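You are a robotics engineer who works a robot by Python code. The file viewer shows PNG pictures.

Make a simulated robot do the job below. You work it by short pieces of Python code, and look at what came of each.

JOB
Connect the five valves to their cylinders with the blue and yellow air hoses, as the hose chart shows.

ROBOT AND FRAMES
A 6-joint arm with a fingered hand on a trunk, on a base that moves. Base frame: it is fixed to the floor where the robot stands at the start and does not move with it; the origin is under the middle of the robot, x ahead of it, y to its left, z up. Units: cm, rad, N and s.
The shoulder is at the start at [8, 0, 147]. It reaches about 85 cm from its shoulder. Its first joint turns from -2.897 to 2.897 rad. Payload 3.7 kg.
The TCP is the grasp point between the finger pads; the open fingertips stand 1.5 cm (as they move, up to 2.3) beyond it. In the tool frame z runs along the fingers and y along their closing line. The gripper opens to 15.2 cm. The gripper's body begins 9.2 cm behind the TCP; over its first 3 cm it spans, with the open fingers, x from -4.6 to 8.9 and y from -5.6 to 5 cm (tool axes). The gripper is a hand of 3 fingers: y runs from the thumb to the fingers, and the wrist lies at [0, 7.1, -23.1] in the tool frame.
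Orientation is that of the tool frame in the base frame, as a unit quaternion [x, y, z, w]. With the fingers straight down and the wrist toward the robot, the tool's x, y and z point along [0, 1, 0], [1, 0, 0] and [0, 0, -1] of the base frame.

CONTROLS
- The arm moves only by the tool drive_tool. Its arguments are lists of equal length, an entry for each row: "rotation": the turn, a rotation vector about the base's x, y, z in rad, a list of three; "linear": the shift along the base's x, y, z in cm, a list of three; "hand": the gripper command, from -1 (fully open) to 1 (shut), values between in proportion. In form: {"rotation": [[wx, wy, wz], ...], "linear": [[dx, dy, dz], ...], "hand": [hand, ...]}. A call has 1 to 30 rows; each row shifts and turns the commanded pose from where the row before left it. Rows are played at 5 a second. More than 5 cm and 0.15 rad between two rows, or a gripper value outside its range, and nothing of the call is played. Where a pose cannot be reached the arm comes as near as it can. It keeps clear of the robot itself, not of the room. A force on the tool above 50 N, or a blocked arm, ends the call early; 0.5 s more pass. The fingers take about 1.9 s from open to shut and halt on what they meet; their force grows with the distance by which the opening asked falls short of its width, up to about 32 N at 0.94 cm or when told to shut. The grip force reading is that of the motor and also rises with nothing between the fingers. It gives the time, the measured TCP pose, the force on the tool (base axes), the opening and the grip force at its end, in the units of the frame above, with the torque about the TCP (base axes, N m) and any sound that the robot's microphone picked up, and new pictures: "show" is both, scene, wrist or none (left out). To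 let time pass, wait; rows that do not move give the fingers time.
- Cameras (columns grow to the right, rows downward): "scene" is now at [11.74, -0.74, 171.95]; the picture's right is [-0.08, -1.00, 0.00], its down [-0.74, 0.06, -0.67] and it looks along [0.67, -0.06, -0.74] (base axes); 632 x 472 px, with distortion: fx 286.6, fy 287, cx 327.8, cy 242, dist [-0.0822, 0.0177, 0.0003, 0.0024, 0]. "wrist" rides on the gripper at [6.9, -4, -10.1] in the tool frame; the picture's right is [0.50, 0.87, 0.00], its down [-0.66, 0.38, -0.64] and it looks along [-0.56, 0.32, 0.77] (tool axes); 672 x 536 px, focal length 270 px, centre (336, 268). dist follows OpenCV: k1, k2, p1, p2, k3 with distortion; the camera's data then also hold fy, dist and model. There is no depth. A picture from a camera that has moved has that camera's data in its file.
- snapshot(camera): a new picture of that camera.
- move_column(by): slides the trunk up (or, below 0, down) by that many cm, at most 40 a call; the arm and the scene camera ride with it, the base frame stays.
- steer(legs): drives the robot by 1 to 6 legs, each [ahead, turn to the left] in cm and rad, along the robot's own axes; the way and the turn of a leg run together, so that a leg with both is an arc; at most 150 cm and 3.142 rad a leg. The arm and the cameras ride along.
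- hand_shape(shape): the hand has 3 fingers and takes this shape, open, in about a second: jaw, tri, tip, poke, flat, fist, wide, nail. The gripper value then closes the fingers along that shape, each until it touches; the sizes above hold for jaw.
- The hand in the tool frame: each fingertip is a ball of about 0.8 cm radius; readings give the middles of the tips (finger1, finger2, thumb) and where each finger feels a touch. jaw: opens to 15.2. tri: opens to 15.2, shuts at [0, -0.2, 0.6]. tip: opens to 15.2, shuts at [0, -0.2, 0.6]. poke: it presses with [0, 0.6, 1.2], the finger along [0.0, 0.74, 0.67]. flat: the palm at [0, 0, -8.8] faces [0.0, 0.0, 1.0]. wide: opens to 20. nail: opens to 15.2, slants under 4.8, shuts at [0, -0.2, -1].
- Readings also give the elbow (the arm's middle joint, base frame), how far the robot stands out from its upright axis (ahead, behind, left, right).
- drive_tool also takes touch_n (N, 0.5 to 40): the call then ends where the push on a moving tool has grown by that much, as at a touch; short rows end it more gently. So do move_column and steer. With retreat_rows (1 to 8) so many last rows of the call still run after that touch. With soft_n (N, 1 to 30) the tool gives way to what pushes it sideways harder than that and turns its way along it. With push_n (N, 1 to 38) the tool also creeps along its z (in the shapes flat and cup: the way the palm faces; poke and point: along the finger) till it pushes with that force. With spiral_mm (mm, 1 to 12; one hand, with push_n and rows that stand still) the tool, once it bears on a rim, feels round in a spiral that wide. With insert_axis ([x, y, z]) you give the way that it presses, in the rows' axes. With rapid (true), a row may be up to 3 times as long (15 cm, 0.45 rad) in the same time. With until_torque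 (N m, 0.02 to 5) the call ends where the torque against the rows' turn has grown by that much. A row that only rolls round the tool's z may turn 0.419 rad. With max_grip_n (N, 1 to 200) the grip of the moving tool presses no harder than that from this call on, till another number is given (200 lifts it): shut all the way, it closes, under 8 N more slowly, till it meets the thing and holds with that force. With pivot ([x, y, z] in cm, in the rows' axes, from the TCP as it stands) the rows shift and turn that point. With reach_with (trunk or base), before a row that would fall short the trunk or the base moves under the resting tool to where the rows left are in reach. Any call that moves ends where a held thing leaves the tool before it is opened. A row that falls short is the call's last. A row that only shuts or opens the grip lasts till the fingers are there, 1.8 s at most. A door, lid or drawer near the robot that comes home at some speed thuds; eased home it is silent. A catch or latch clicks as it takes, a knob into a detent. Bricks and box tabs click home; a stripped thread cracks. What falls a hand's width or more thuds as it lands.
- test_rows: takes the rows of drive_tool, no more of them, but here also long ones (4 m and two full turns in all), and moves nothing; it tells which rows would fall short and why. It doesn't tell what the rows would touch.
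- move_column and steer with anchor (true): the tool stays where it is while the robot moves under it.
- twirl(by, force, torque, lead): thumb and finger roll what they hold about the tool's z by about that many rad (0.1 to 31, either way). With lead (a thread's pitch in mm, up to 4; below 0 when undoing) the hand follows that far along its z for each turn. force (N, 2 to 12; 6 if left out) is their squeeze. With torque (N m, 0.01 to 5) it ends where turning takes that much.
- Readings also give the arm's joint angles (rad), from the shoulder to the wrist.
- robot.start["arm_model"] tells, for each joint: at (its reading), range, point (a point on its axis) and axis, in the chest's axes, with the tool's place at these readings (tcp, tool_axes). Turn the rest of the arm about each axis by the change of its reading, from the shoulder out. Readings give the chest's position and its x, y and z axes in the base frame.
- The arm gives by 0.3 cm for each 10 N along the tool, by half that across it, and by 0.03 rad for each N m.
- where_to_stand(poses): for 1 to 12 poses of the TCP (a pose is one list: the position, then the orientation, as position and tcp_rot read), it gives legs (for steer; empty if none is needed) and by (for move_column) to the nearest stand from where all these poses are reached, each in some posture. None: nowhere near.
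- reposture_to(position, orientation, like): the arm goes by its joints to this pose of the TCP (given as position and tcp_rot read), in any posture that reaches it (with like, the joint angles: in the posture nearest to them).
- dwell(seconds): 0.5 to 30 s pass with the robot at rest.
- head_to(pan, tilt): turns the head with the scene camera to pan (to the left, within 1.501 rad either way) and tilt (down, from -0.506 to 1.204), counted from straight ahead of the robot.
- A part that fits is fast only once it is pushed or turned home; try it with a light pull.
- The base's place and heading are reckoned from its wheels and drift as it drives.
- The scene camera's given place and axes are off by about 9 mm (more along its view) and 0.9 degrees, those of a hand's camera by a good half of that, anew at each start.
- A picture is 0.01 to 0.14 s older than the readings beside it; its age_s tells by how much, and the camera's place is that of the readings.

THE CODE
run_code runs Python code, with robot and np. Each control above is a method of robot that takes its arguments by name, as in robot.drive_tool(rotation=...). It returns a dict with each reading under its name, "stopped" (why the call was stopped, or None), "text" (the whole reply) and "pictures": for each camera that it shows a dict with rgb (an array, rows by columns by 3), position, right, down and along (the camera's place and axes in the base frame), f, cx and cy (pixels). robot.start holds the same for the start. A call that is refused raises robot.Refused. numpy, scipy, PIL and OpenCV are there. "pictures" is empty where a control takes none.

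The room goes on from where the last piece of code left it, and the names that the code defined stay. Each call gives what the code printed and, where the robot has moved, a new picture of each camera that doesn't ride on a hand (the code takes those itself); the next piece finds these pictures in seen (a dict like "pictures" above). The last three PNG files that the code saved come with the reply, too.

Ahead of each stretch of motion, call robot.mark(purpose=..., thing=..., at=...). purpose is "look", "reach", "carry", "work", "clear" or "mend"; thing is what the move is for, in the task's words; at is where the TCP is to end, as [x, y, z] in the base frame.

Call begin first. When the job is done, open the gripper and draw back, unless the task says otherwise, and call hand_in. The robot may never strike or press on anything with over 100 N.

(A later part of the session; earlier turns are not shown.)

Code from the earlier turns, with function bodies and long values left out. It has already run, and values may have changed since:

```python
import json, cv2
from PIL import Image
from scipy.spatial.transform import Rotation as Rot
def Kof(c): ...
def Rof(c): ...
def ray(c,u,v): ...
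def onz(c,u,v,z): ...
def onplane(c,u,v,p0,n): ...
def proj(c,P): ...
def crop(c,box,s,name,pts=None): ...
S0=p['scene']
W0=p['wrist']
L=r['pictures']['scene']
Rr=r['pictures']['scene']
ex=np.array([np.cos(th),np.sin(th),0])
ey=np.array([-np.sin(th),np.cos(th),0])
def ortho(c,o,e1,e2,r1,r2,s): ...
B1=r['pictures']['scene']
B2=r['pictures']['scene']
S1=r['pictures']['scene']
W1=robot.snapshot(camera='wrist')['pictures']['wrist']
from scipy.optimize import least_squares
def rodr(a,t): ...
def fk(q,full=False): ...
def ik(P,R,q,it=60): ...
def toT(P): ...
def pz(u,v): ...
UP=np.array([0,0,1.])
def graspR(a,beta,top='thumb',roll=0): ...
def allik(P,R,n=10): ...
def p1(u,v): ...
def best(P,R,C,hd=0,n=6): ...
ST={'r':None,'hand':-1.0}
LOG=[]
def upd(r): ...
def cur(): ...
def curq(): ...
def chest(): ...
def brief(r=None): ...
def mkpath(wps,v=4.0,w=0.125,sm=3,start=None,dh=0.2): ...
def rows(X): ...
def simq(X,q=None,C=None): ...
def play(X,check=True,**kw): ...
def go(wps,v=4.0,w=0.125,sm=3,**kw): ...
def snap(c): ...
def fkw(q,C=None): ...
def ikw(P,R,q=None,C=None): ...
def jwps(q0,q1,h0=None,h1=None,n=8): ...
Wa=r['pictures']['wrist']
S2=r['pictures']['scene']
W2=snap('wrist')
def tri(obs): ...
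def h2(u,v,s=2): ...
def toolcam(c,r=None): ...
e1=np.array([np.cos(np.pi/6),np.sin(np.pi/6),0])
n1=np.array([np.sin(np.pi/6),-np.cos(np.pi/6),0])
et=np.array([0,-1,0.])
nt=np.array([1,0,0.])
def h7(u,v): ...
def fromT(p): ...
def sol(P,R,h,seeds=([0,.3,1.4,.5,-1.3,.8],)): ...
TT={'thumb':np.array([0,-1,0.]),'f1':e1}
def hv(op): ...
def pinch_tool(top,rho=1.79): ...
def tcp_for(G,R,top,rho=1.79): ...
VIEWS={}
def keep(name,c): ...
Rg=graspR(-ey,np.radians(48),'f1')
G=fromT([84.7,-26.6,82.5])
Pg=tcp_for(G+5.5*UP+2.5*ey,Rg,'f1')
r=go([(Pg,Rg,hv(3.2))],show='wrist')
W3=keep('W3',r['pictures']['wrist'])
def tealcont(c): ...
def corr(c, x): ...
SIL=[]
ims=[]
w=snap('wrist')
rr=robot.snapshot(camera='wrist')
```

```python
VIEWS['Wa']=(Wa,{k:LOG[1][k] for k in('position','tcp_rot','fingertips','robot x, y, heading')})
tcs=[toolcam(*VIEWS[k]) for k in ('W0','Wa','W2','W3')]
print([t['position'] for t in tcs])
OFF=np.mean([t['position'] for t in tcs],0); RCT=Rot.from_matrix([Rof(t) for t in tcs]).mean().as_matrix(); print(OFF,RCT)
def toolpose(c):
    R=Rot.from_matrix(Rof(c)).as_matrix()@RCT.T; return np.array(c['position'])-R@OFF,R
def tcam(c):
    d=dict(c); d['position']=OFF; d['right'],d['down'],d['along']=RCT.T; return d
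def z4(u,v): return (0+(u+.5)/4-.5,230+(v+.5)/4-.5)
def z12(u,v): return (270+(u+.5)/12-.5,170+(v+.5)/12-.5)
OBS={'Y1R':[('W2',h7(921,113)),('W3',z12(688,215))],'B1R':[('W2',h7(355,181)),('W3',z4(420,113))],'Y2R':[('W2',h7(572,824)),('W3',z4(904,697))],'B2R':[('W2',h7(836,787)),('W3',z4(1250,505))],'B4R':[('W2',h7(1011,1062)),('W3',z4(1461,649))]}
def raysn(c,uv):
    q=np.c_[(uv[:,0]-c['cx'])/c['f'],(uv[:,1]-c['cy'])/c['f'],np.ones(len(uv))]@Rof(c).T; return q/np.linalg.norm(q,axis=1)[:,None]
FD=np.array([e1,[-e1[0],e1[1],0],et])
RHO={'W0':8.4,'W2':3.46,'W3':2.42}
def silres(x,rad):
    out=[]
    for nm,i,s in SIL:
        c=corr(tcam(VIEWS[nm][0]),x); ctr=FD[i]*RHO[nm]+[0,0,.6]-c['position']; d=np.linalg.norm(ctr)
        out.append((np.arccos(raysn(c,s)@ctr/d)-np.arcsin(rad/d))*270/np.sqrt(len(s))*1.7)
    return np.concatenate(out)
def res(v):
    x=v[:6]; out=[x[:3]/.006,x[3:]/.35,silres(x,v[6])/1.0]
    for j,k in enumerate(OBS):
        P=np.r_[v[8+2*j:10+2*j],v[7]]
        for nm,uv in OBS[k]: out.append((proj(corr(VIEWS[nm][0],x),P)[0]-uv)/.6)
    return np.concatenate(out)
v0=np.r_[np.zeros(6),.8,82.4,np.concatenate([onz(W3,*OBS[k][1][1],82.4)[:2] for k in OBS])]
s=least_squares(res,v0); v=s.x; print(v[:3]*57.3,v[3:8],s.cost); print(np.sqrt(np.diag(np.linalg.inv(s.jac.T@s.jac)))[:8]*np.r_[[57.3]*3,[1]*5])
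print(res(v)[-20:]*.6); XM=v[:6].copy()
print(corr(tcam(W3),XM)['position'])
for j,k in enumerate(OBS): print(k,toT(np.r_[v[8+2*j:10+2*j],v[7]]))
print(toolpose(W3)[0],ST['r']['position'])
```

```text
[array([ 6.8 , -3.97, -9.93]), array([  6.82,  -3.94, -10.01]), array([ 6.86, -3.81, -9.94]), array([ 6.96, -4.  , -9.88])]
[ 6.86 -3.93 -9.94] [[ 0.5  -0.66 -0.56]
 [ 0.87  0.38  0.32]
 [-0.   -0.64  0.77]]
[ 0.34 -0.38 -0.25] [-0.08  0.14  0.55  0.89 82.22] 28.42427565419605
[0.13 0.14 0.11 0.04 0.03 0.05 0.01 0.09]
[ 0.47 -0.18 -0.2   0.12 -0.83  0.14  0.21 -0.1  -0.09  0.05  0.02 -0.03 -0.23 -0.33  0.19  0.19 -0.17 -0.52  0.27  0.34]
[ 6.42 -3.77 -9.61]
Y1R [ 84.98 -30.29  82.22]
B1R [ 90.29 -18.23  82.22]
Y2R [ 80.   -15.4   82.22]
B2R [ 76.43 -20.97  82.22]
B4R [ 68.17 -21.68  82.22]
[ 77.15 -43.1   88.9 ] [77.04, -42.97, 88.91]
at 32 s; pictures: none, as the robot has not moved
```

```python
DIM=dict(rs=.75,Lc=2.6,Ls=3.3,rt=.5,Lp=1.3,rp=.28)
def cscore(im,col):
    a=im.astype(float); s=a.sum(2)+30
    if col=='Y': return np.minimum((a[...,1]-a[...,2])/s,(a[...,0]-a[...,2])/s)/0.17
    return ((a[...,2]-a[...,1])/s+0.05)/0.135
def fingermask(im):
    a=im.astype(float); return ((a[...,1]-a[...,0]>8)&(a[...,1]>a[...,2]-6)&(a[...,2]-a[...,0]>0))
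def circ(F,a,s,r,n=40):
    u=np.cross(a,[.3,.2,.93]);u/=np.linalg.norm(u);w=np.cross(a,u);t=np.linspace(0,2*np.pi,n,endpoint=False)
    return F+a*s+r*(np.outer(np.cos(t),u)+np.outer(np.sin(t),w))
def pj(c,P):
    if c.get('dist',None) is not None: return proj(c,P)
    Q=(np.atleast_2d(P)-c['position'])@Rof(c); return np.c_[c['cx']+c['f']*Q[:,0]/Q[:,2],c['cy']+c['f']*Q[:,1]/Q[:,2]]
from scipy.spatial import ConvexHull
def hull(c,F,a,D=None,pin=False):
    D=D or DIM
    P=np.vstack([circ(F,a,0,D['rp']),circ(F,a,D['Lp']-.08,D['rp']),circ(F,a,D['Lp'],D['rp']-.08)]) if pin else np.vstack([circ(F,a,0,D['rs']),circ(F,a,-D['Lc'],D['rs']),circ(F,a,-D['Ls'],D['rt'])])
    uv=pj(c,P); return uv,ConvexHull(uv)
def sdist(H,pts): return (pts@H.equations[:,:2].T+H.equations[:,2]).max(1)
def contour(c,col,box):
    x0,y0,x1,y1=[int(b) for b in box]; x0=max(x0,0);y0=max(y0,0);x1=min(x1,c['rgb'].shape[1]);y1=min(y1,c['rgb'].shape[0])
    im=c['rgb'][y0:y1,x0:x1]; sc=cv2.resize(cv2.GaussianBlur(cscore(im,col).astype(np.float32),(0,0),.5),None,fx=4,fy=4,interpolation=cv2.INTER_LINEAR)
    fm=cv2.dilate(cv2.morphologyEx(fingermask(im).astype(np.uint8),cv2.MORPH_OPEN,np.ones((3,3),np.uint8)),np.ones((7,7),np.uint8))
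    cs,_=cv2.findContours((sc>1).astype(np.uint8),cv2.RETR_LIST,cv2.CHAIN_APPROX_NONE)
    cs=[k[:,0] for k in cs if len(k)>60]
    if not cs: return np.zeros((0,2))
    q=(np.vstack(cs)[::3]+.5)/4-.5; qi=np.clip(np.round(q).astype(int),0,[x1-x0-1,y1-y0-1])
    ok=(fm[qi[:,1],qi[:,0]]==0)&(q[:,0]>1)&(q[:,1]>1)&(q[:,0]<x1-x0-2)&(q[:,1]<y1-y0-2)
    return q[ok]+[x0,y0]
def selpts(c,col,F,a,gate,D=None):
    D=D or DIM
    uv,H=hull(c,F,a,D); m=gate+6; q=contour(c,col,(*(uv.min(0)-m),*(uv.max(0)+m)))
    if len(q)==0: return q
    q=q[np.abs(sdist(H,q))<gate]
    Hh=ConvexHull(pj(c,np.vstack([circ(F,a,-D['Ls']+.15,.5),circ(F,a,-D['Ls']-2,.6)])))
    _,Hp=hull(c,F,a,D,True)
    return q[(sdist(Hh,q)>0)&(sdist(Hp,q)>1.0)|((sdist(Hh,q)>0)&((c['position']-F)@a<-1))]
def overlay(c,items,name,s=8,m=22,extra=None,box=None):
    if box is None:
        uv=np.vstack([np.vstack([hull(c,F,a)[0],hull(c,F,a,pin=True)[0]]) for F,a,*_ in items]); box=(*(uv.min(0)-m),*(uv.max(0)+m))
    x0,y0=max(int(box[0]),0),max(int(box[1]),0); im=crop(c,box,s,None)
    tf=lambda q:np.round((np.array(q)-[x0,y0]+.5)*s-.5).astype(np.int32)
    for F,a,*q in items:
        for pin in (False,True):
            uv,H=hull(c,F,a,pin=pin); cv2.polylines(im,[tf(uv[H.vertices])],True,(255,0,255),1,cv2.LINE_AA)
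        if q:
            for t in tf(q[0]): cv2.circle(im,(int(t[0]),int(t[1])),1,(0,0,0),-1)
    if extra is not None:
        for e in extra:
            e=np.atleast_2d(e)
            if len(e)>2: cv2.polylines(im,[tf(pj(c,e))],True,(0,255,255),1,cv2.LINE_AA)
            else:
                for t in tf(pj(c,e)): cv2.drawMarker(im,(int(t[0]),int(t[1])),(0,255,255),cv2.MARKER_CROSS,11,1)
    if name: Image.fromarray(im).save(name)
    return im
def yawv(t): return np.cos(t)*ex+np.sin(t)*ey
ZP=82.22
c3=corr(W3,XM); c2=corr(W2,XM)
init={'B1R':([90.29,-17.0],-1.57,'B'),'B2R':([76.43,-19.75],-1.6,'B'),'Y1R':([84.98,-29.05],-1.57,'Y'),'Y2R':([80,-14.2],-1.57,'Y')}
v=np.r_[[.75,2.6,3.3,.5],np.concatenate([[*p_,y] for p_,y,_ in init.values()])]
for gate in (5,3,2):
    D=dict(DIM,rs=v[0],Lc=v[1],Ls=v[2],rt=v[3])
    sel=[(j,c,selpts(c,col,fromT([*v[4+3*j:6+3*j],ZP]),yawv(v[6+3*j]),gate,D)) for j,(_,_,col) in enumerate(init.values()) for c in (c2,c3)]
    def res(v):
        D=dict(DIM,rs=v[0],Lc=v[1],Ls=v[2],rt=v[3])
        return np.concatenate([sdist(hull(c,fromT([*v[4+3*j:6+3*j],ZP]),yawv(v[6+3*j]),D)[1],q) for j,c,q in sel if len(q)])
    v=least_squares(res,v,loss='soft_l1',f_scale=.5).x; print(v)
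DIM.update(rs=v[0],Lc=v[1],Ls=v[2],rt=v[3])
it=[(fromT([*v[4+3*j:6+3*j],ZP]),yawv(v[6+3*j])) for j in range(4)]
overlay(c3,[it[0]+(sel[1][2],)],'a.png');overlay(c3,[it[2]+(sel[5][2],)],'b.png',12);overlay(c2,[it[0],it[2],it[3],it[1]],'c.png',7);
```

```text
[  0.67   2.41   2.99   0.48  90.26 -17.02  -1.56  76.44 -19.78  -1.6   84.96 -29.    -1.56  79.94 -14.19  -1.6 ]
[  0.67   2.42   3.18   0.43  90.26 -17.03  -1.56  76.44 -19.76  -1.6   84.96 -29.    -1.57  79.94 -14.19  -1.6 ]
[  0.67   2.43   4.2    0.06  90.26 -17.03  -1.56  76.47 -19.78  -1.59  84.96 -29.    -1.57  79.94 -14.19  -1.6 ]
at 32 s; pictures: a.png, b.png, c.png
```

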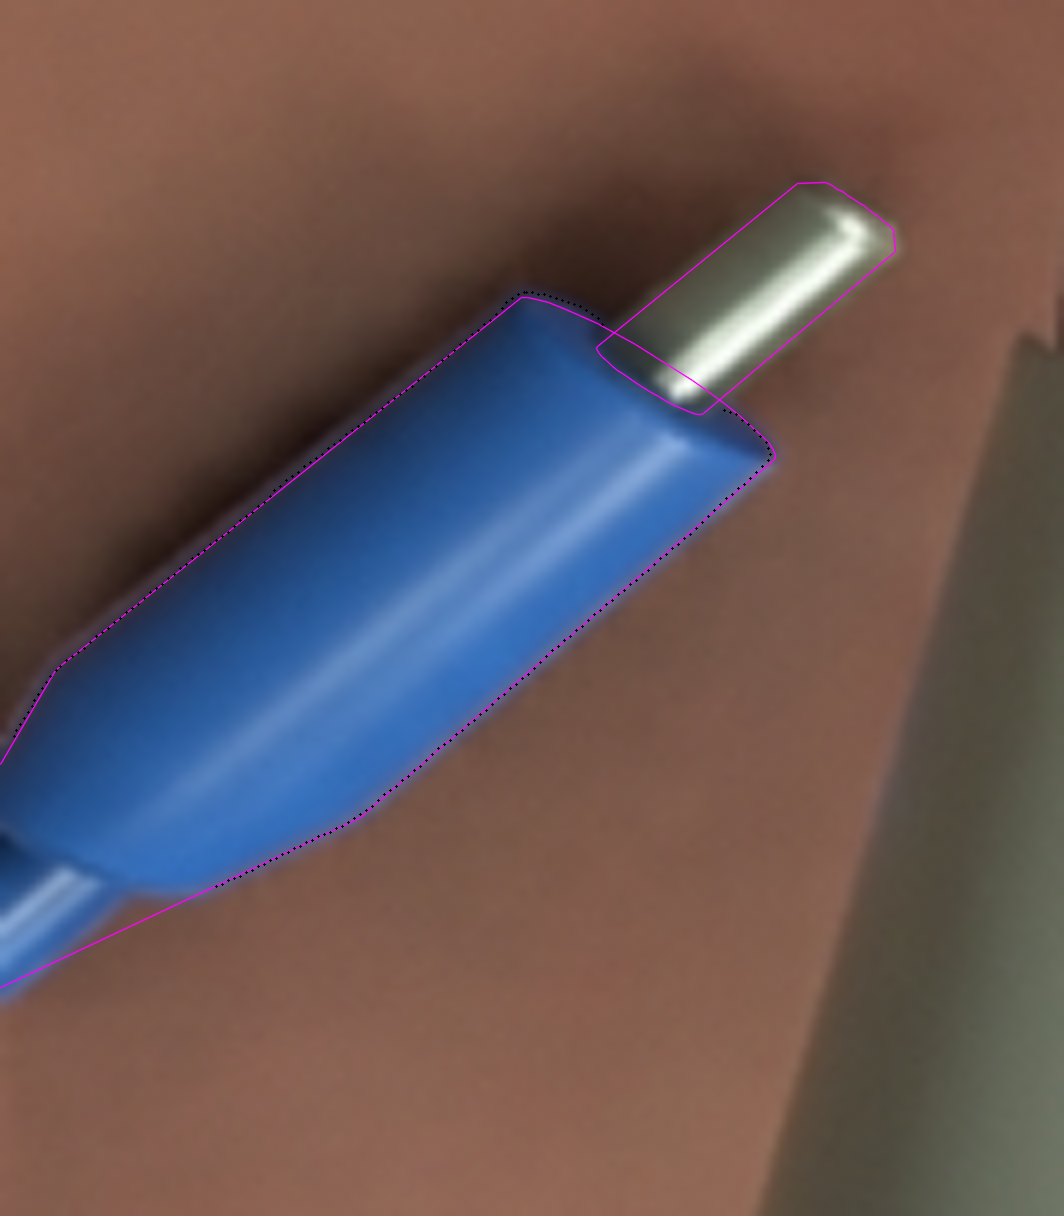

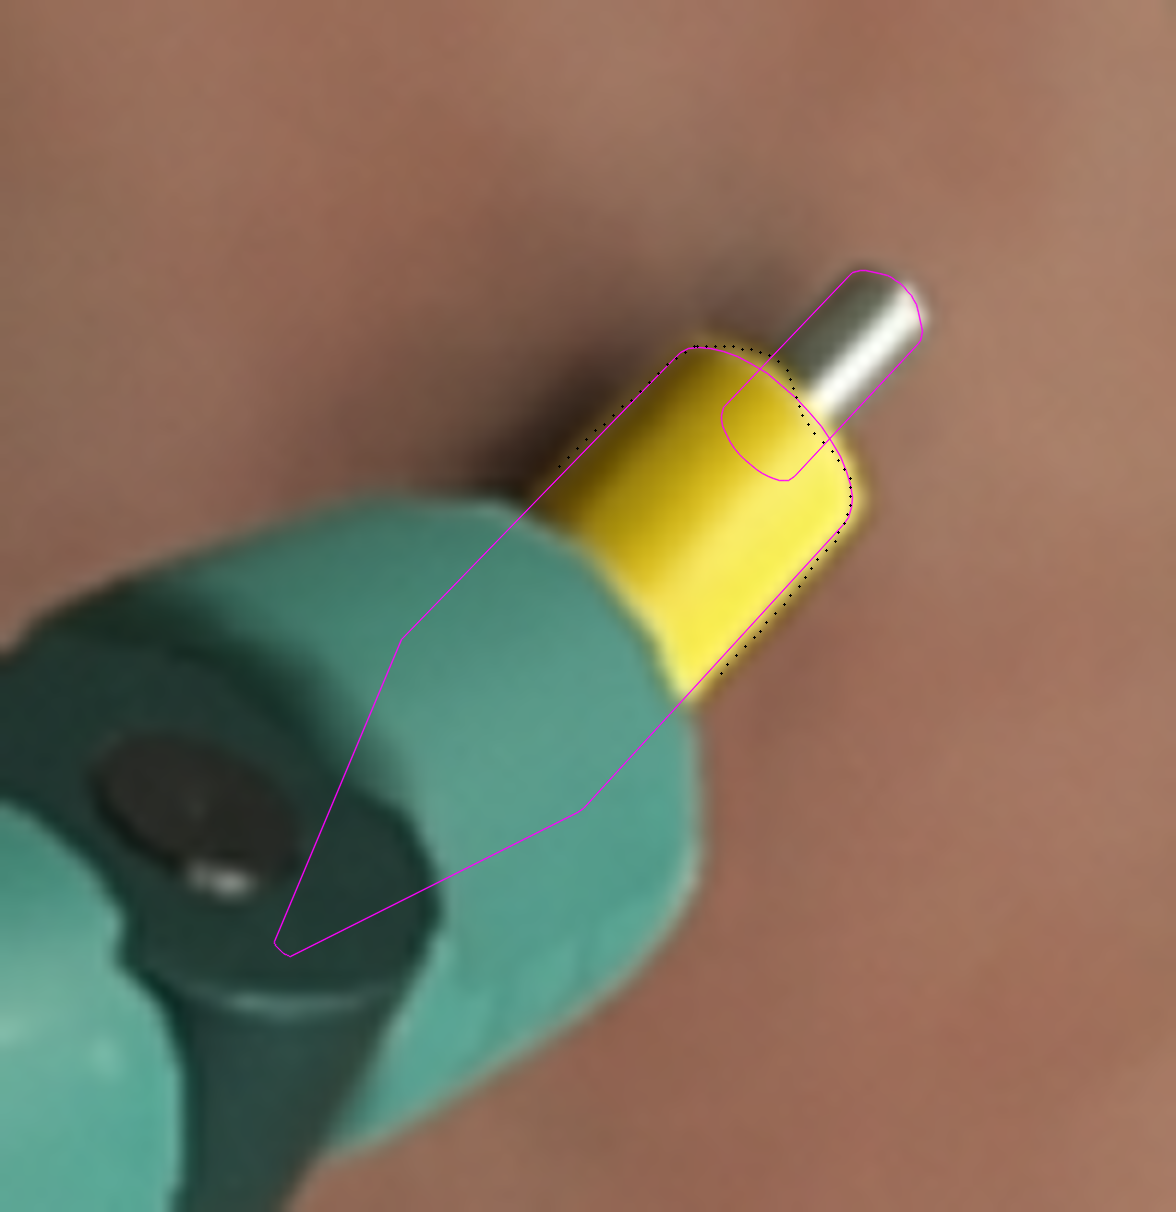

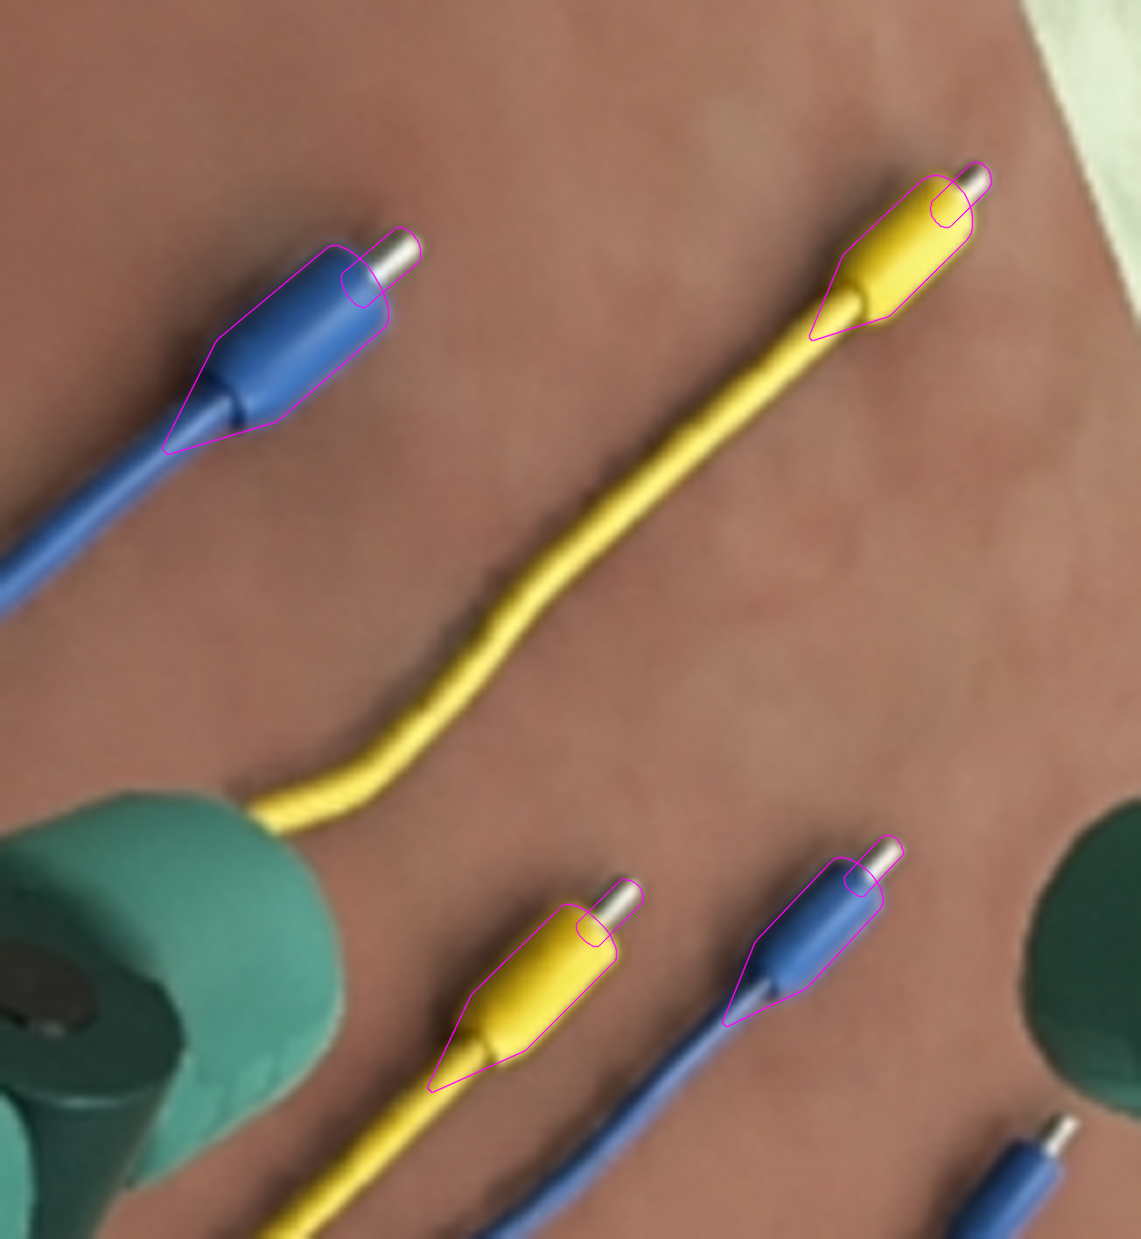

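```python
DIM.update(rs=.67,Lc=2.42,Ls=3.0,rt=.47,Lp=1.3,rp=.26)
tc=corr(tcam(W3),XM)
for nm,pts in [('open',[((1174,497),e1,n1,1.0),((1107,343),e1,n1,.8),((198,491),et,nt,1.0),((254,342),et,nt,.8)]),('half',[((1055,501),e1,n1,1.0),((897,414),e1,n1,.8),((291,497),et,nt,1.0),((492,444),et,nt,.8)]),('W3',[((993,510),e1,n1,1.0),((845,435),e1,n1,.8),((352,503),et,nt,1.0),((538,462),et,nt,.8)])]:
    for uv,e,n,o in pts:
        P=onplane(tc,*h2(*uv),n*o,n); print(nm,uv,round(P@e,2),round(P[2],2))
print(ST['r']['text'])
```

```text
open (1174, 497) 6.54 -4.96
open (1107, 343) 7.71 -1.64
open (198, 491) 6.55 -4.9
open (254, 342) 7.75 -1.68
half (1055, 501) 5.66 -4.43
half (897, 414) 4.81 -1.04
half (291, 497) 5.83 -4.51
half (492, 444) 4.16 -1.54
W3 (993, 510) 5.07 -4.21
W3 (845, 435) 3.9 -0.96
W3 (352, 503) 5.27 -4.24
W3 (538, 462) 3.35 -1.46
time: 32.4
position: [77.04, -42.97, 88.91]
tcp_rot: [0.733, -0.547, 0.16, 0.372]
force: [0.7, 0.3, 0.3]
torque: [-0.03, -0.04, -0.02]
grip_width: 3.14
finger_force: 0.0
shape: jaw
fingertips: [[2.15, 1.25, 0.66], [-2.0, 1.19, 0.55], [-0.04, -2.55, 0.62]]
joint angles: [0.902, 0.243, 0.0, 1.391, 0.267, -0.962, 1.386]
elbow: [63.2, -3.56, 108.89]
joints allow a turn about the tool's z of: [0.873, -4.887]
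trunk travel left (down, up): [-77.0, 7.0]
robot x, y, heading: [50.59, 8.88, -0.228]
stands out: [47.3, 26.8, 30.4, 47.9]
chest position: [50.59, 8.8, 141.05]
chest axes: [[0.9738, -0.2275, 0.0], [0.2275, 0.9738, 0.0002], [0.0, -0.0002, 1.0]]
head pan, tilt: [0.122, 0.998]
at 32 s; pictures: none, as the robot has not moved
```

```python
def sync(c=None):
    c=c or snap('wrist'); ST['w']=c; ST['pose']=toolpose(c); ST['pose_t']=ST['r']['time']; return corr(c,XM)
def cur():
    if ST.get('pose_t')!=ST['r']['time']: sync()
    return ST['pose']
def tipsW():
    P,R=cur(); return P+np.array(ST['r']['fingertips'])@R.T
def perr(P,R):
    p_,R_=cur(); return toT(p_-P),toT(Rot.from_matrix(R_@R.T).as_rotvec()*57.3)
ZT=81.55
F=fromT([84.96,-29.0,ZP]); a=yawv(-1.57); BETA=np.radians(54)
Rg=graspR(a,BETA,'f1'); G=F-2.1*a; G[2]=ZT+0.8
Pg=tcp_for(G,Rg,'f1',1.69)
robot.mark(purpose="reach",thing="yellow air hose, right plug",at=Pg.tolist())
r=go([(Pg+1.0*UP,Rg,hv(2.7))],v=2.5); brief(); c=sync(); print(perr(Pg+UP,Rg)); print(toT(tipsW()))
keep('W4',ST['w'])
overlay(c,[(F,a)],'a.png',6,70,extra=[[t] for t in tipsW()]);
```

```text
t 33.7 stop None P [76.45, -45.46, 84.22] F [-0.4, -0.4, 0.1] w 2.7 ff 0.0 q [0.913, 0.302, 0.0, 1.061, 0.305, -0.618, 1.23] chest z 141.05
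   fingertips [[1.82, 1.04, 0.62], [-1.88, 1.1, 0.66], [0.01, -2.14, 0.63]]
   joints allow a turn about the tool's z of [0.524, -1.745]
(array([-0.09,  0.19,  0.02]), array([-0.34,  0.14,  0.19]))
[[ 84.89 -28.45  85.74]
 [ 82.97 -26.64  83.15]
 [ 86.72 -26.61  83.17]]
at 34 s; pictures: scene, a.png
```

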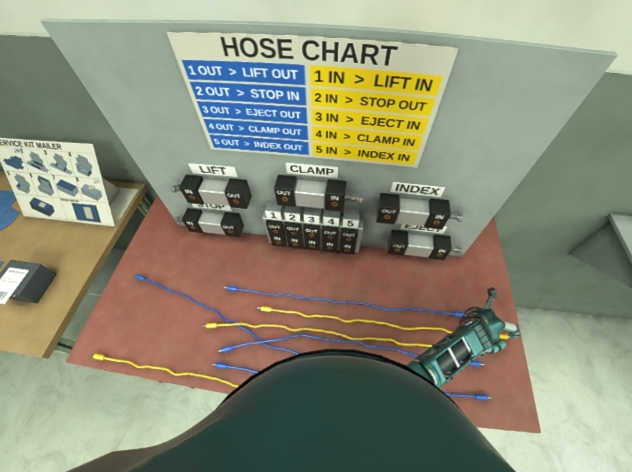

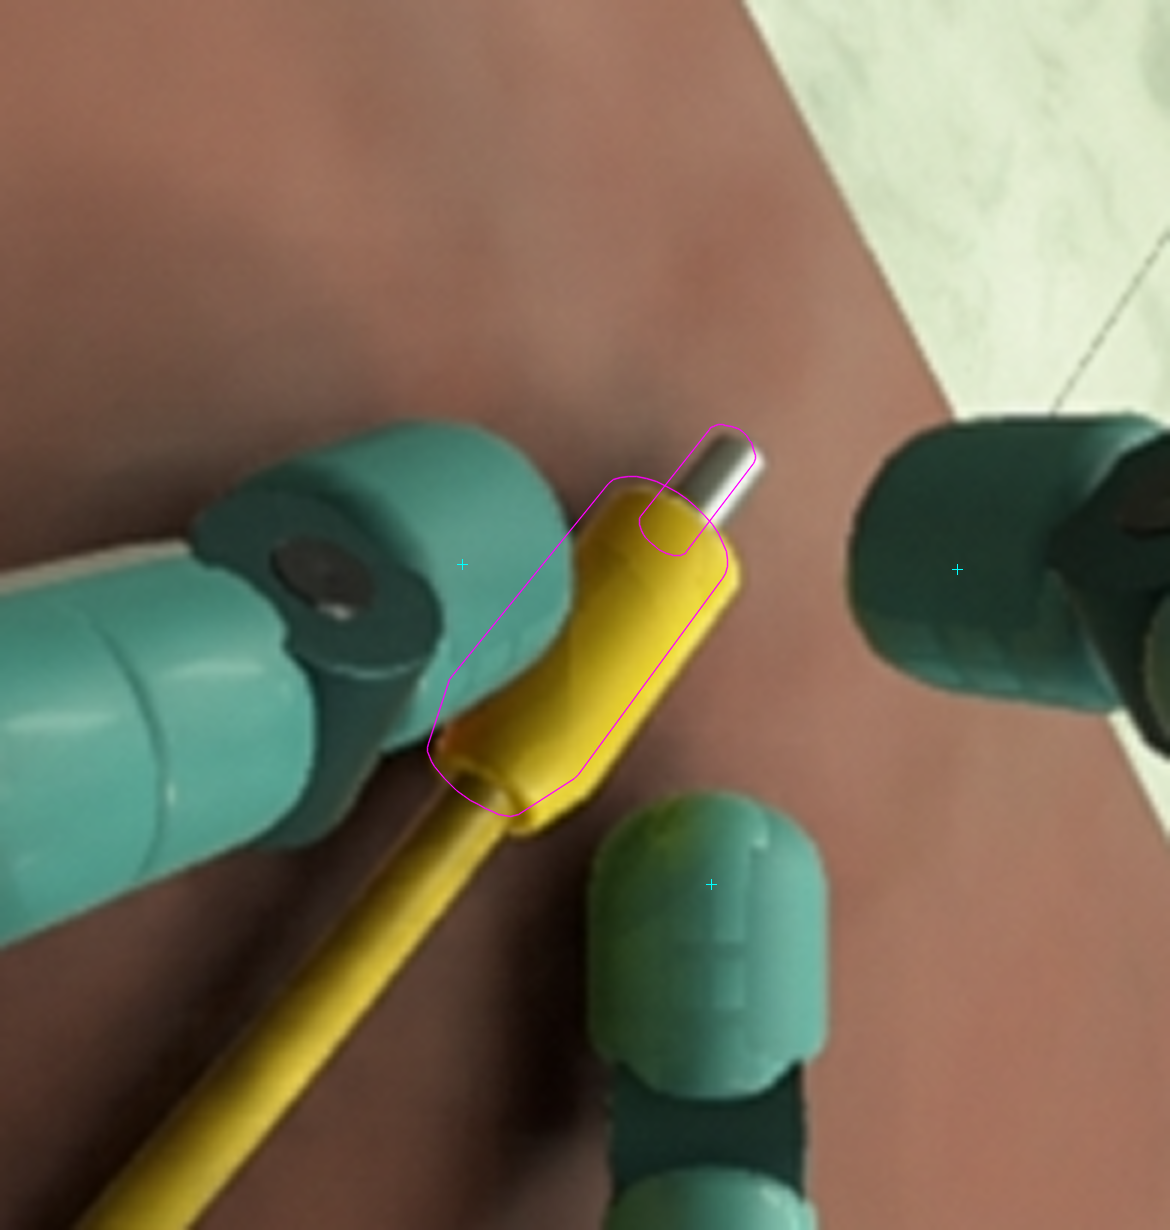

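```python
def fit_table(c,col,F,a,gates=(8,4,2),z=None):
    z=ZP if z is None else z
    t=toT(F); v=np.array([t[0],t[1],np.arctan2(a@ey,a@ex)])
    for g in gates:
        q=selpts(c,col,fromT([v[0],v[1],z]),yawv(v[2]),g)
        s=least_squares(lambda v:sdist(hull(c,fromT([v[0],v[1],z]),yawv(v[2]))[1],q),v,loss='soft_l1',f_scale=.5); v=s.x
    return fromT([v[0],v[1],z]),yawv(v[2]),q,np.sqrt(np.mean(s.fun**2))
F,a,q,e=fit_table(c,'Y',F,a); print(toT(F),toT(a),e,len(q))
G=F-2.1*a; G[2]=ZT+0.8; Pg=tcp_for(G,Rg,'f1',1.69)
r=go([(Pg-0.3*UP,Rg,None)],v=0.35,sm=1,touch_n=2.0); brief(); c=sync(); print(perr(Pg,Rg)); print(toT(tipsW()))
overlay(c,[(F,a)],'a.png',6,70,extra=[[t] for t in tipsW()]);
```

```text
[ 84.82 -29.01  82.22] [ 0.07 -1.    0.  ] 0.43656042982345705 102
STOPPED stopped in row 3: the force on the tool changed by as much as was asked; the commanded pose now lies on the row's line, as far along as the tool got
t 34.8 stop stopped in row 3: the force on the tool changed by as much as was asked; the commanded pose now lies on the row's line, as far along as the tool got P [76.27, -45.49, 84.21] F [-0.4, 0.0, -0.4] w 2.7 ff 0.1 q [0.916, 0.304, 0.0, 1.052, 0.312, -0.613, 1.22] chest z 141.05
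   fingertips [[1.82, 1.04, 0.62], [-1.88, 1.1, 0.66], [0.01, -2.14, 0.63]]
   touch [None, None, [-0.56, -2.31, 1.48]]
   joints allow a turn about the tool's z of [0.524, -1.745]
   stopped in row 3 the force on the tool changed by as much as was asked; the commanded pose now lies on the row's line, as far along as the tool got
(array([0.15, 0.1 , 0.74]), array([-0.22,  0.12,  0.14]))
[[ 84.84 -28.56  85.47]
 [ 82.93 -26.74  82.87]
 [ 86.68 -26.71  82.89]]
at 35 s; pictures: scene, a.png
```

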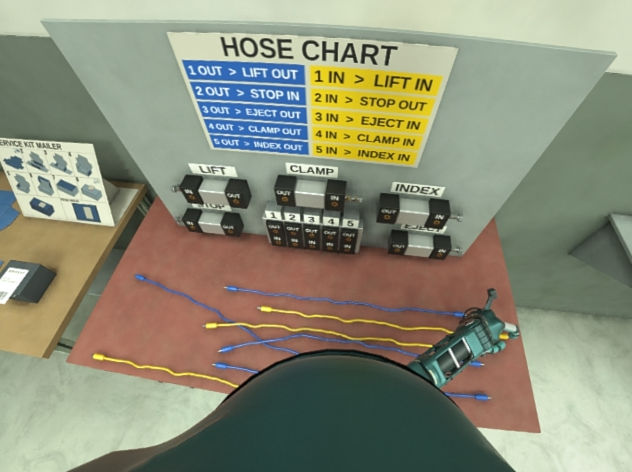

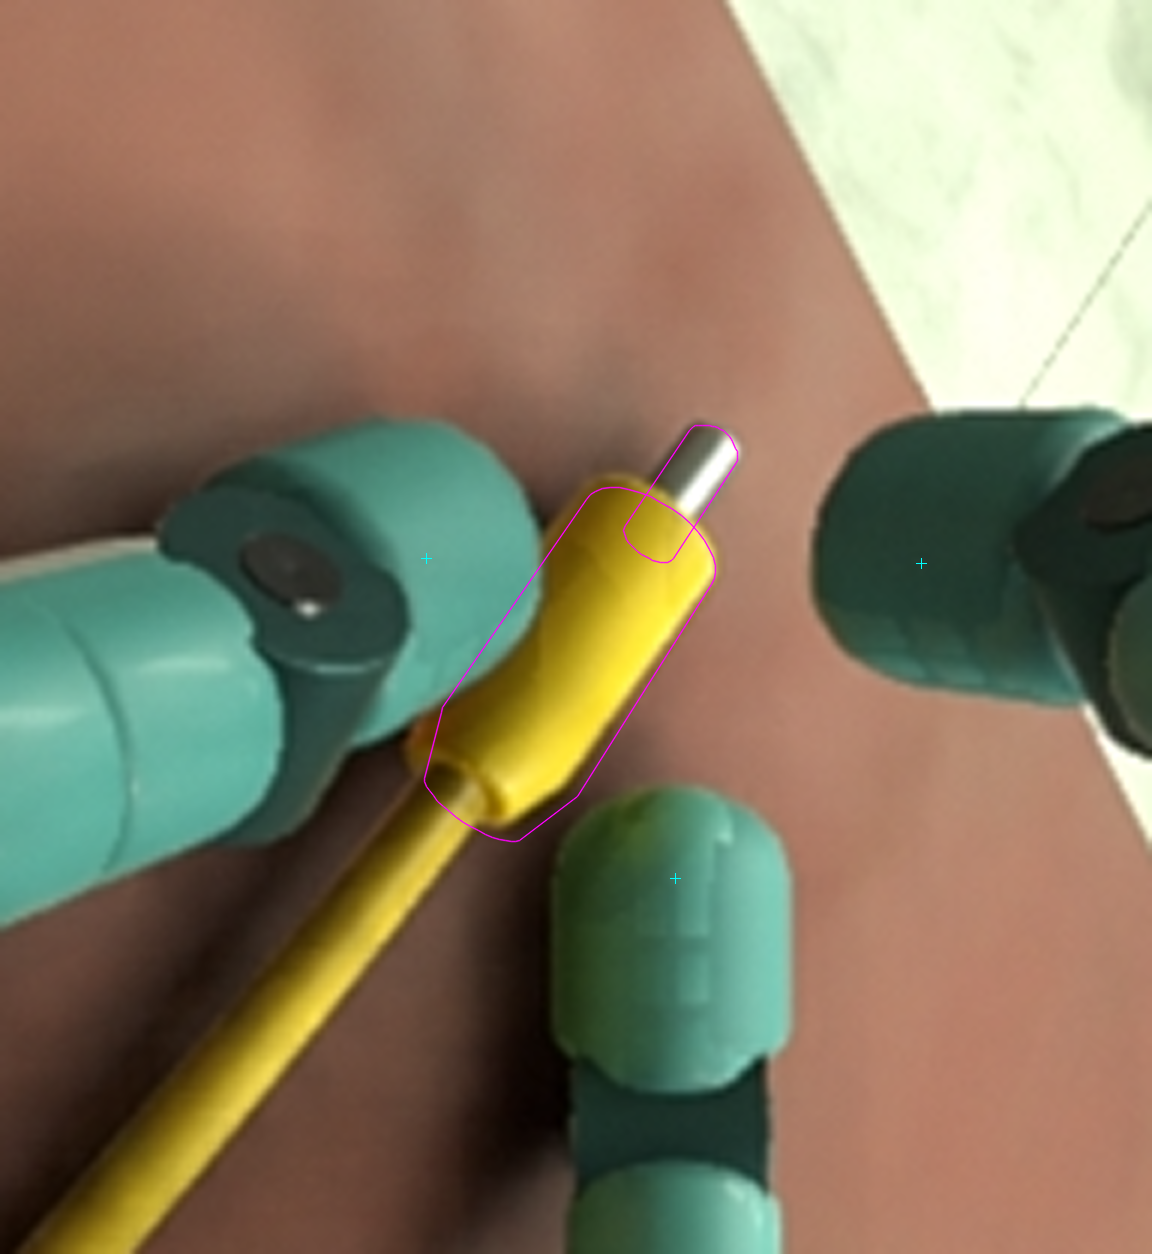

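```python
keep('W5',ST['w'])
ZT=81.9; ZP=ZT+.66
F,a,q,e=fit_table(c,'Y',F,yawv(-1.57)); print(toT(F),toT(a),e,len(q))
P,R=cur()
robot.mark(purpose="reach",thing="yellow air hose, right plug",at=(P-.2*UP).tolist())
tp=tipsW(); mid=(tp[1]+tp[2])/2; side=np.cross(UP,a); off=(F-mid)@side; print('lat',off,'back',(F-mid)@a)
d=side*np.clip(off,-.2,.2)-0.22*UP
r=upd(robot.drive_tool(rotation=[[0,0,0]]*6,linear=[(d/2).tolist()]*2+[[0,0,0]]*4,hand=[.7,.78,.9,1,1,1])); ST['hand']=1.0; brief()
c=sync(); print(toT(tipsW()))
overlay(c,[(F,a)],'a.png',6,70,extra=[[t] for t in tipsW()]);
```

```text
[ 85.09 -28.75  82.56] [ 0.04 -1.    0.  ] 0.3567649523485965 105
lat 0.20721051972232787 back 2.030789030649935
t 36.7 stop stopped in row 6: the held thing left the tool; the commanded pose is now the measured one P [76.6, -45.54, 84.44] F [0.9, -0.5, 4.3] w 1.34 ff 26.1 q [0.911, 0.311, 0.0, 1.04, 0.309, -0.604, 1.225] chest z 141.12
   mean force [0.33, 0.17, 2.43]
   fingertips [[-0.13, 0.0, 0.28], [-1.01, 0.6, 0.36], [0.03, -1.24, 0.3]]
   joints allow a turn about the tool's z of [0.524, -1.745]
   stopped in row 6 the held thing left the tool; the commanded pose is now the measured one
[[ 84.95 -26.99  84.14]
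 [ 83.99 -26.79  83.72]
 [ 86.1  -26.73  83.74]]
at 37 s; pictures: scene, a.png
```

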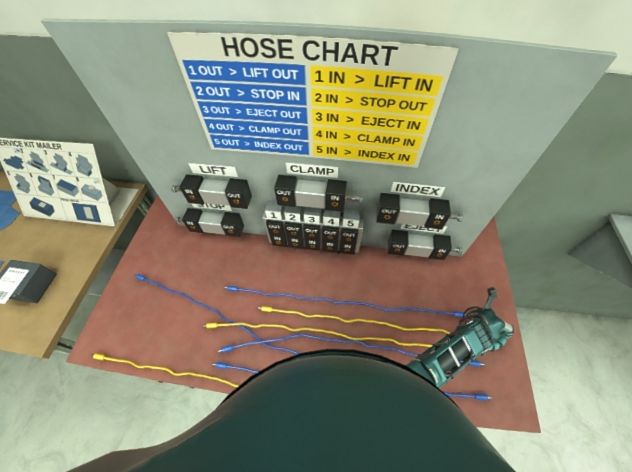

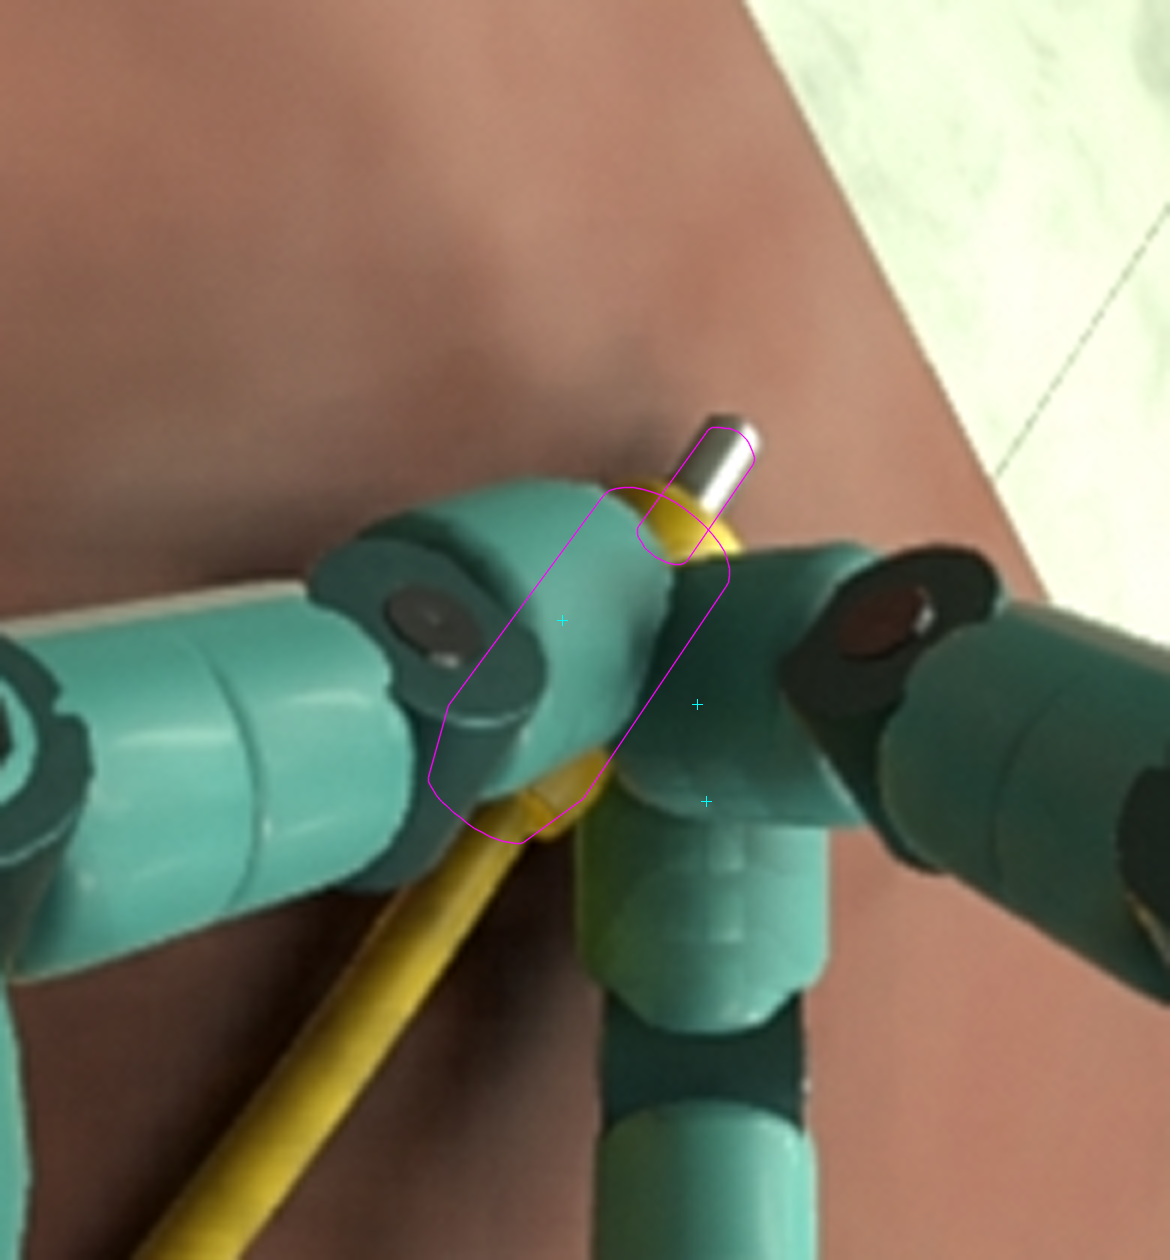

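```python
robot.mark(purpose="mend",thing="yellow air hose, right plug",at=cur()[0].tolist())
r=upd(robot.drive_tool(rotation=[[0,0,0]]*3,linear=[[0,0,0]]*3,hand=[hv(2.8)]*3)); ST['hand']=hv(2.8); brief()
c=sync(); print(toT(tipsW()))
F,a,q,e=fit_table(c,'Y',F,yawv(-1.57)); print(toT(F),toT(a),e,len(q))
tp=tipsW(); mid=(tp[1]+tp[2])/2; side=np.cross(UP,a); print('lat',(F-mid)@side,'back',(F-mid)@a)
overlay(c,[(F,a,q)],'a.png',6,70,extra=[[t] for t in tipsW()]);
```

```text
t 38.5 stop None P [76.61, -45.55, 84.39] F [-0.7, -0.3, 0.2] w 2.81 ff 0.1 q [0.911, 0.309, 0.0, 1.044, 0.309, -0.604, 1.225] chest z 141.11
   mean force [-0.07, -0.08, 1.35]
   fingertips [[1.92, 1.1, 0.59], [-1.91, 1.15, 0.67], [0.03, -2.22, 0.62]]
   joints allow a turn about the tool's z of [0.524, -1.745]
[[ 85.04 -28.61  85.81]
 [ 83.07 -26.77  83.09]
 [ 86.96 -26.72  83.11]]
[ 84.9  -28.91  82.56] [ 0.11 -0.99  0.  ] 0.7303585260047362 125
lat -0.35647161042216424 back 2.1353142332446096
at 39 s; pictures: scene, a.png
```

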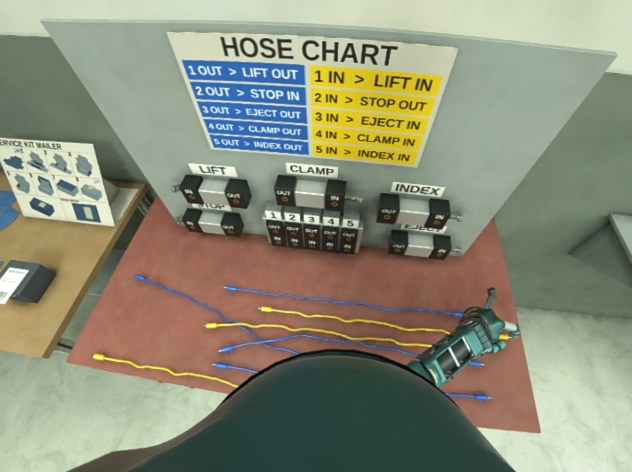

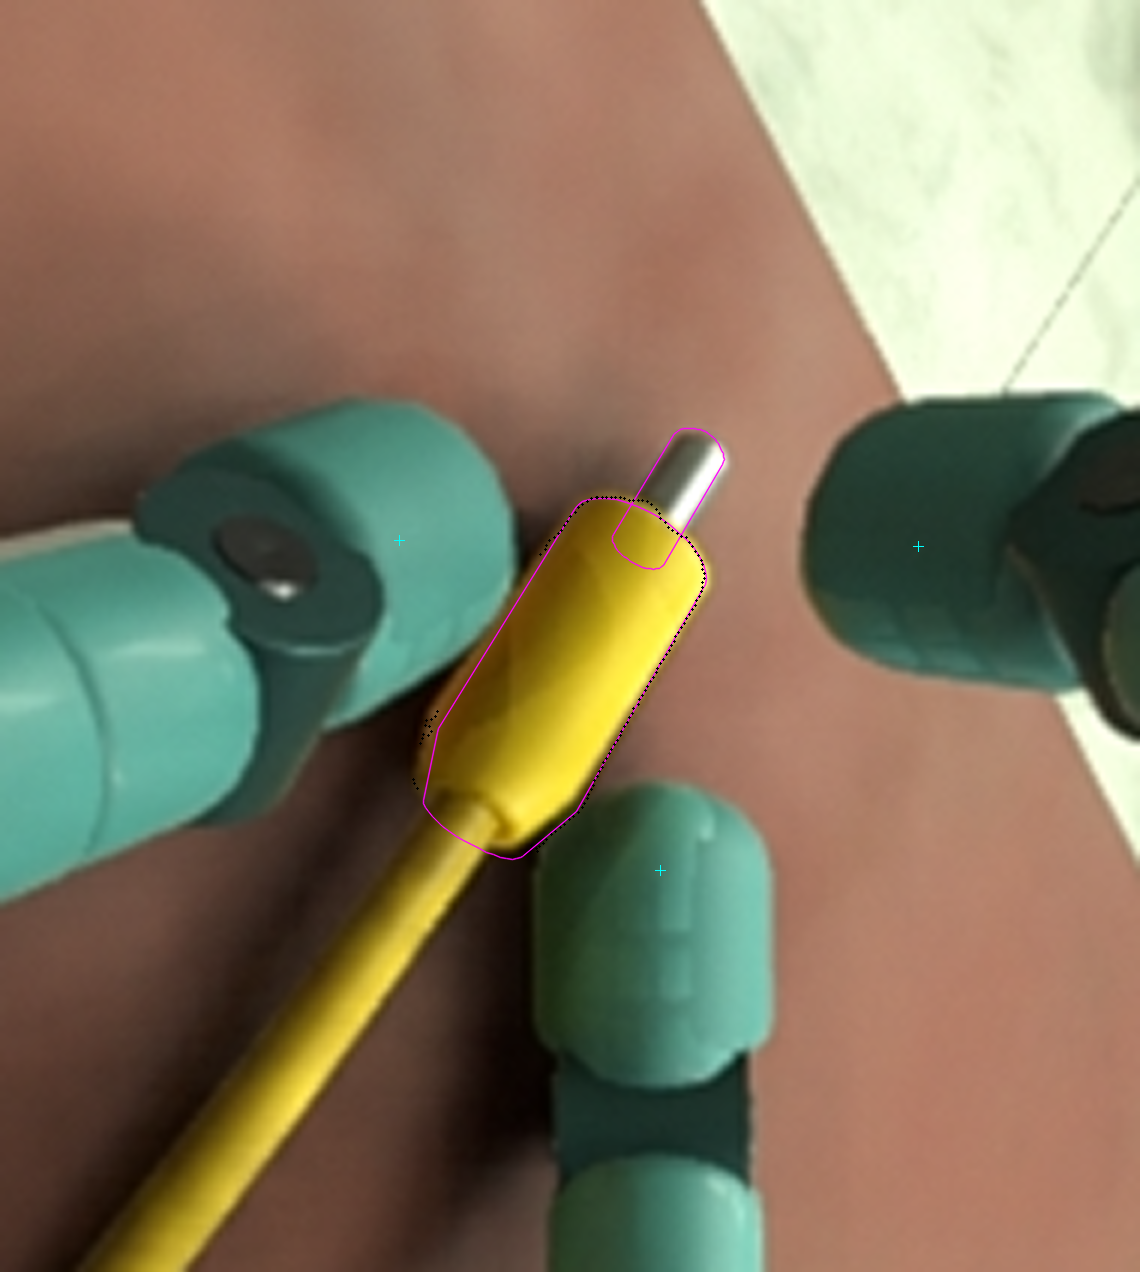

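```python
def step(d,h,n=2,hold=2,**kw):
    h0=ST['hand']; hs=[h0+(h-h0)*(i+1)/n for i in range(n)]+[h]*hold
    r=upd(robot.drive_tool(rotation=[[0,0,0]]*(n+hold),linear=[(np.array(d)/n).tolist()]*n+[[0,0,0]]*hold,hand=hs,**kw)); ST['hand']=h; brief(); return r
step(-0.25*side-0.45*UP,hv(2.35),n=1); c=sync(); print(toT(tipsW()))
overlay(c,[(F,a)],'a.png',6,70,extra=[[t] for t in tipsW()]);
```

```text
t 39.6 stop None P [76.21, -45.43, 83.79] F [1.1, 1.6, 4.5] w 2.39 ff 3.2 q [0.918, 0.311, 0.0, 1.021, 0.332, -0.588, 1.201] chest z 141.05
   mean force [0.05, 0.83, 2.83]
   fingertips [[1.27, 0.66, 0.26], [-1.33, 0.78, 0.44], [0.01, -1.45, 0.4]]
   touch [None, [-1.29, 0.28, 0.61], [-0.4, -1.3, 0.83]]
   joints allow a turn about the tool's z of [0.524, -1.571]
[[ 84.83 -27.79  84.83]
 [ 83.42 -26.67  82.95]
 [ 86.02 -26.65  83.01]]
at 40 s; pictures: scene, a.png
```

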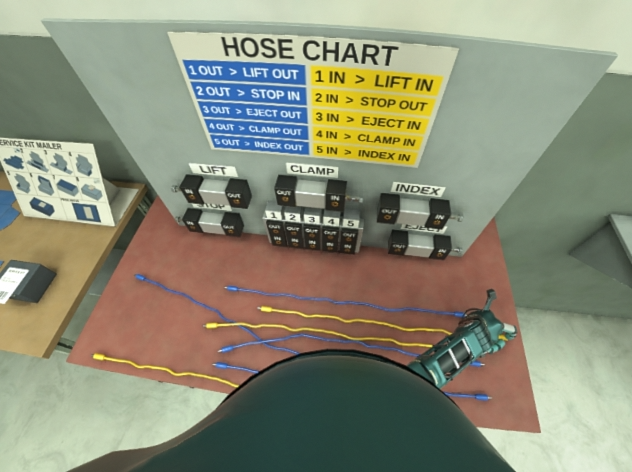

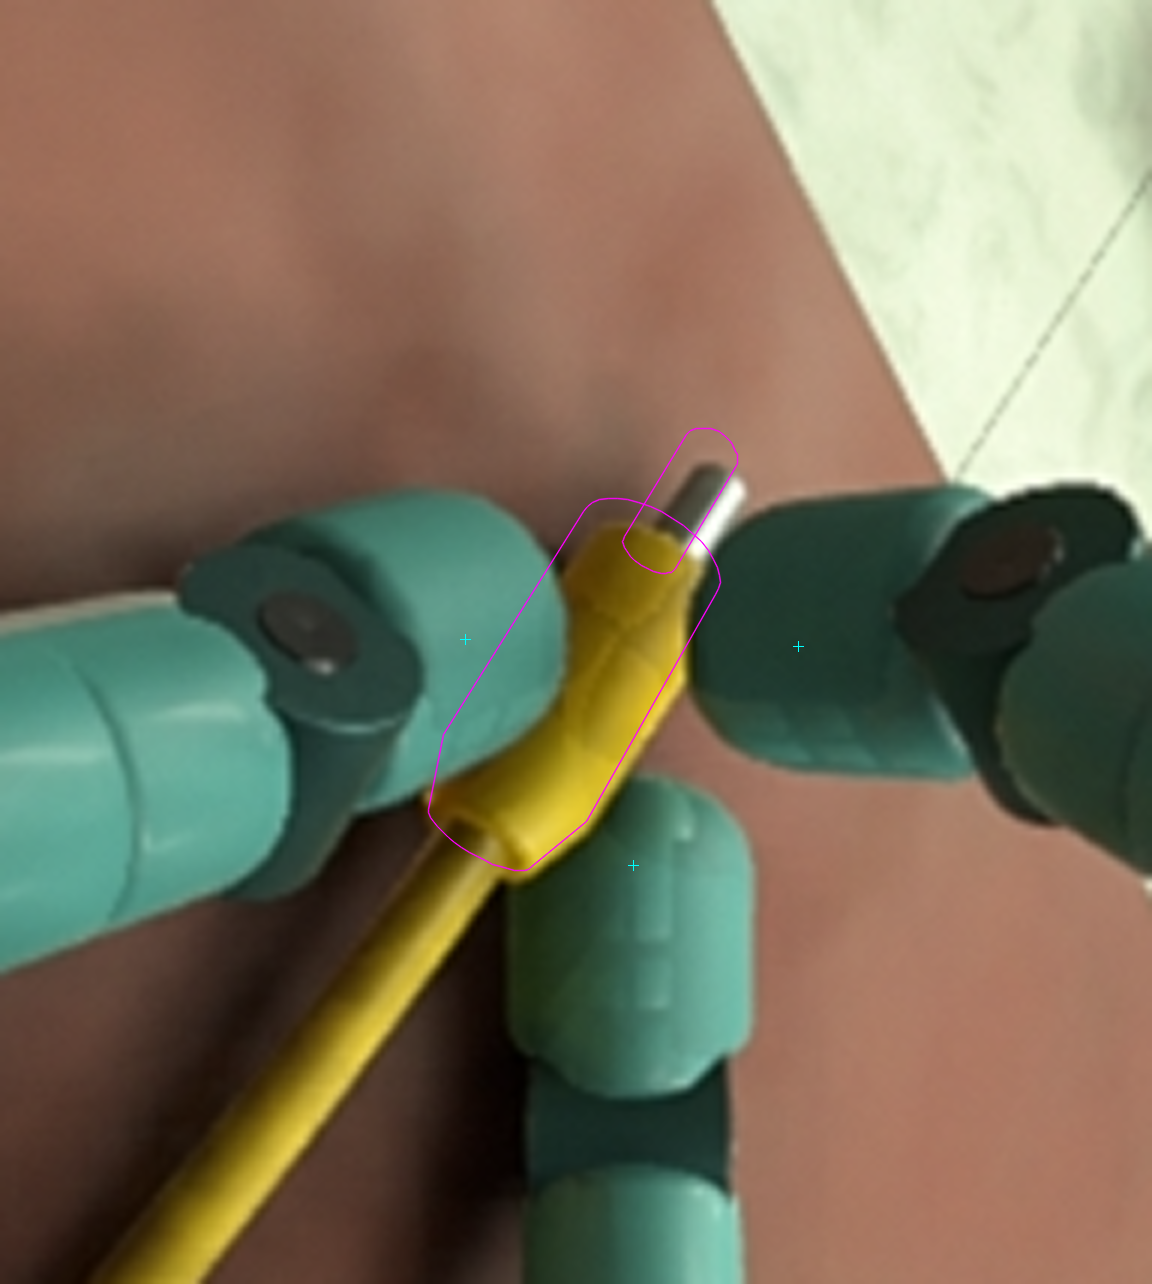

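```python
robot.mark(purpose="carry",thing="yellow air hose to EJECT IN",at=fromT([101,-7,91]).tolist())
step(3*UP,ST['hand'],n=4,hold=0); c=sync(); print(toT(tipsW()))
keep('W6',ST['w'])
crop(c,(250,190,430,350),7,'a.png',proj(c,tipsW()));
```

```text
t 40.6 stop stopped in row 3: the held thing left the tool; the commanded pose is now the measured one P [76.29, -45.45, 84.69] F [0.8, 0.3, 0.1] w 2.4 ff 0.0 q [0.916, 0.295, 0.0, 1.087, 0.307, -0.639, 1.23] chest z 141.16
   fingertips [[1.72, 0.94, 0.65], [-1.66, 0.97, 0.64], [-0.02, -2.02, 0.58]]
   joints allow a turn about the tool's z of [0.698, -1.745]
   stopped in row 3 the held thing left the tool; the commanded pose is now the measured one
[[ 84.92 -28.45  85.91]
 [ 83.2  -26.74  83.56]
 [ 86.61 -26.64  83.53]]
at 41 s; pictures: scene, a.png
```

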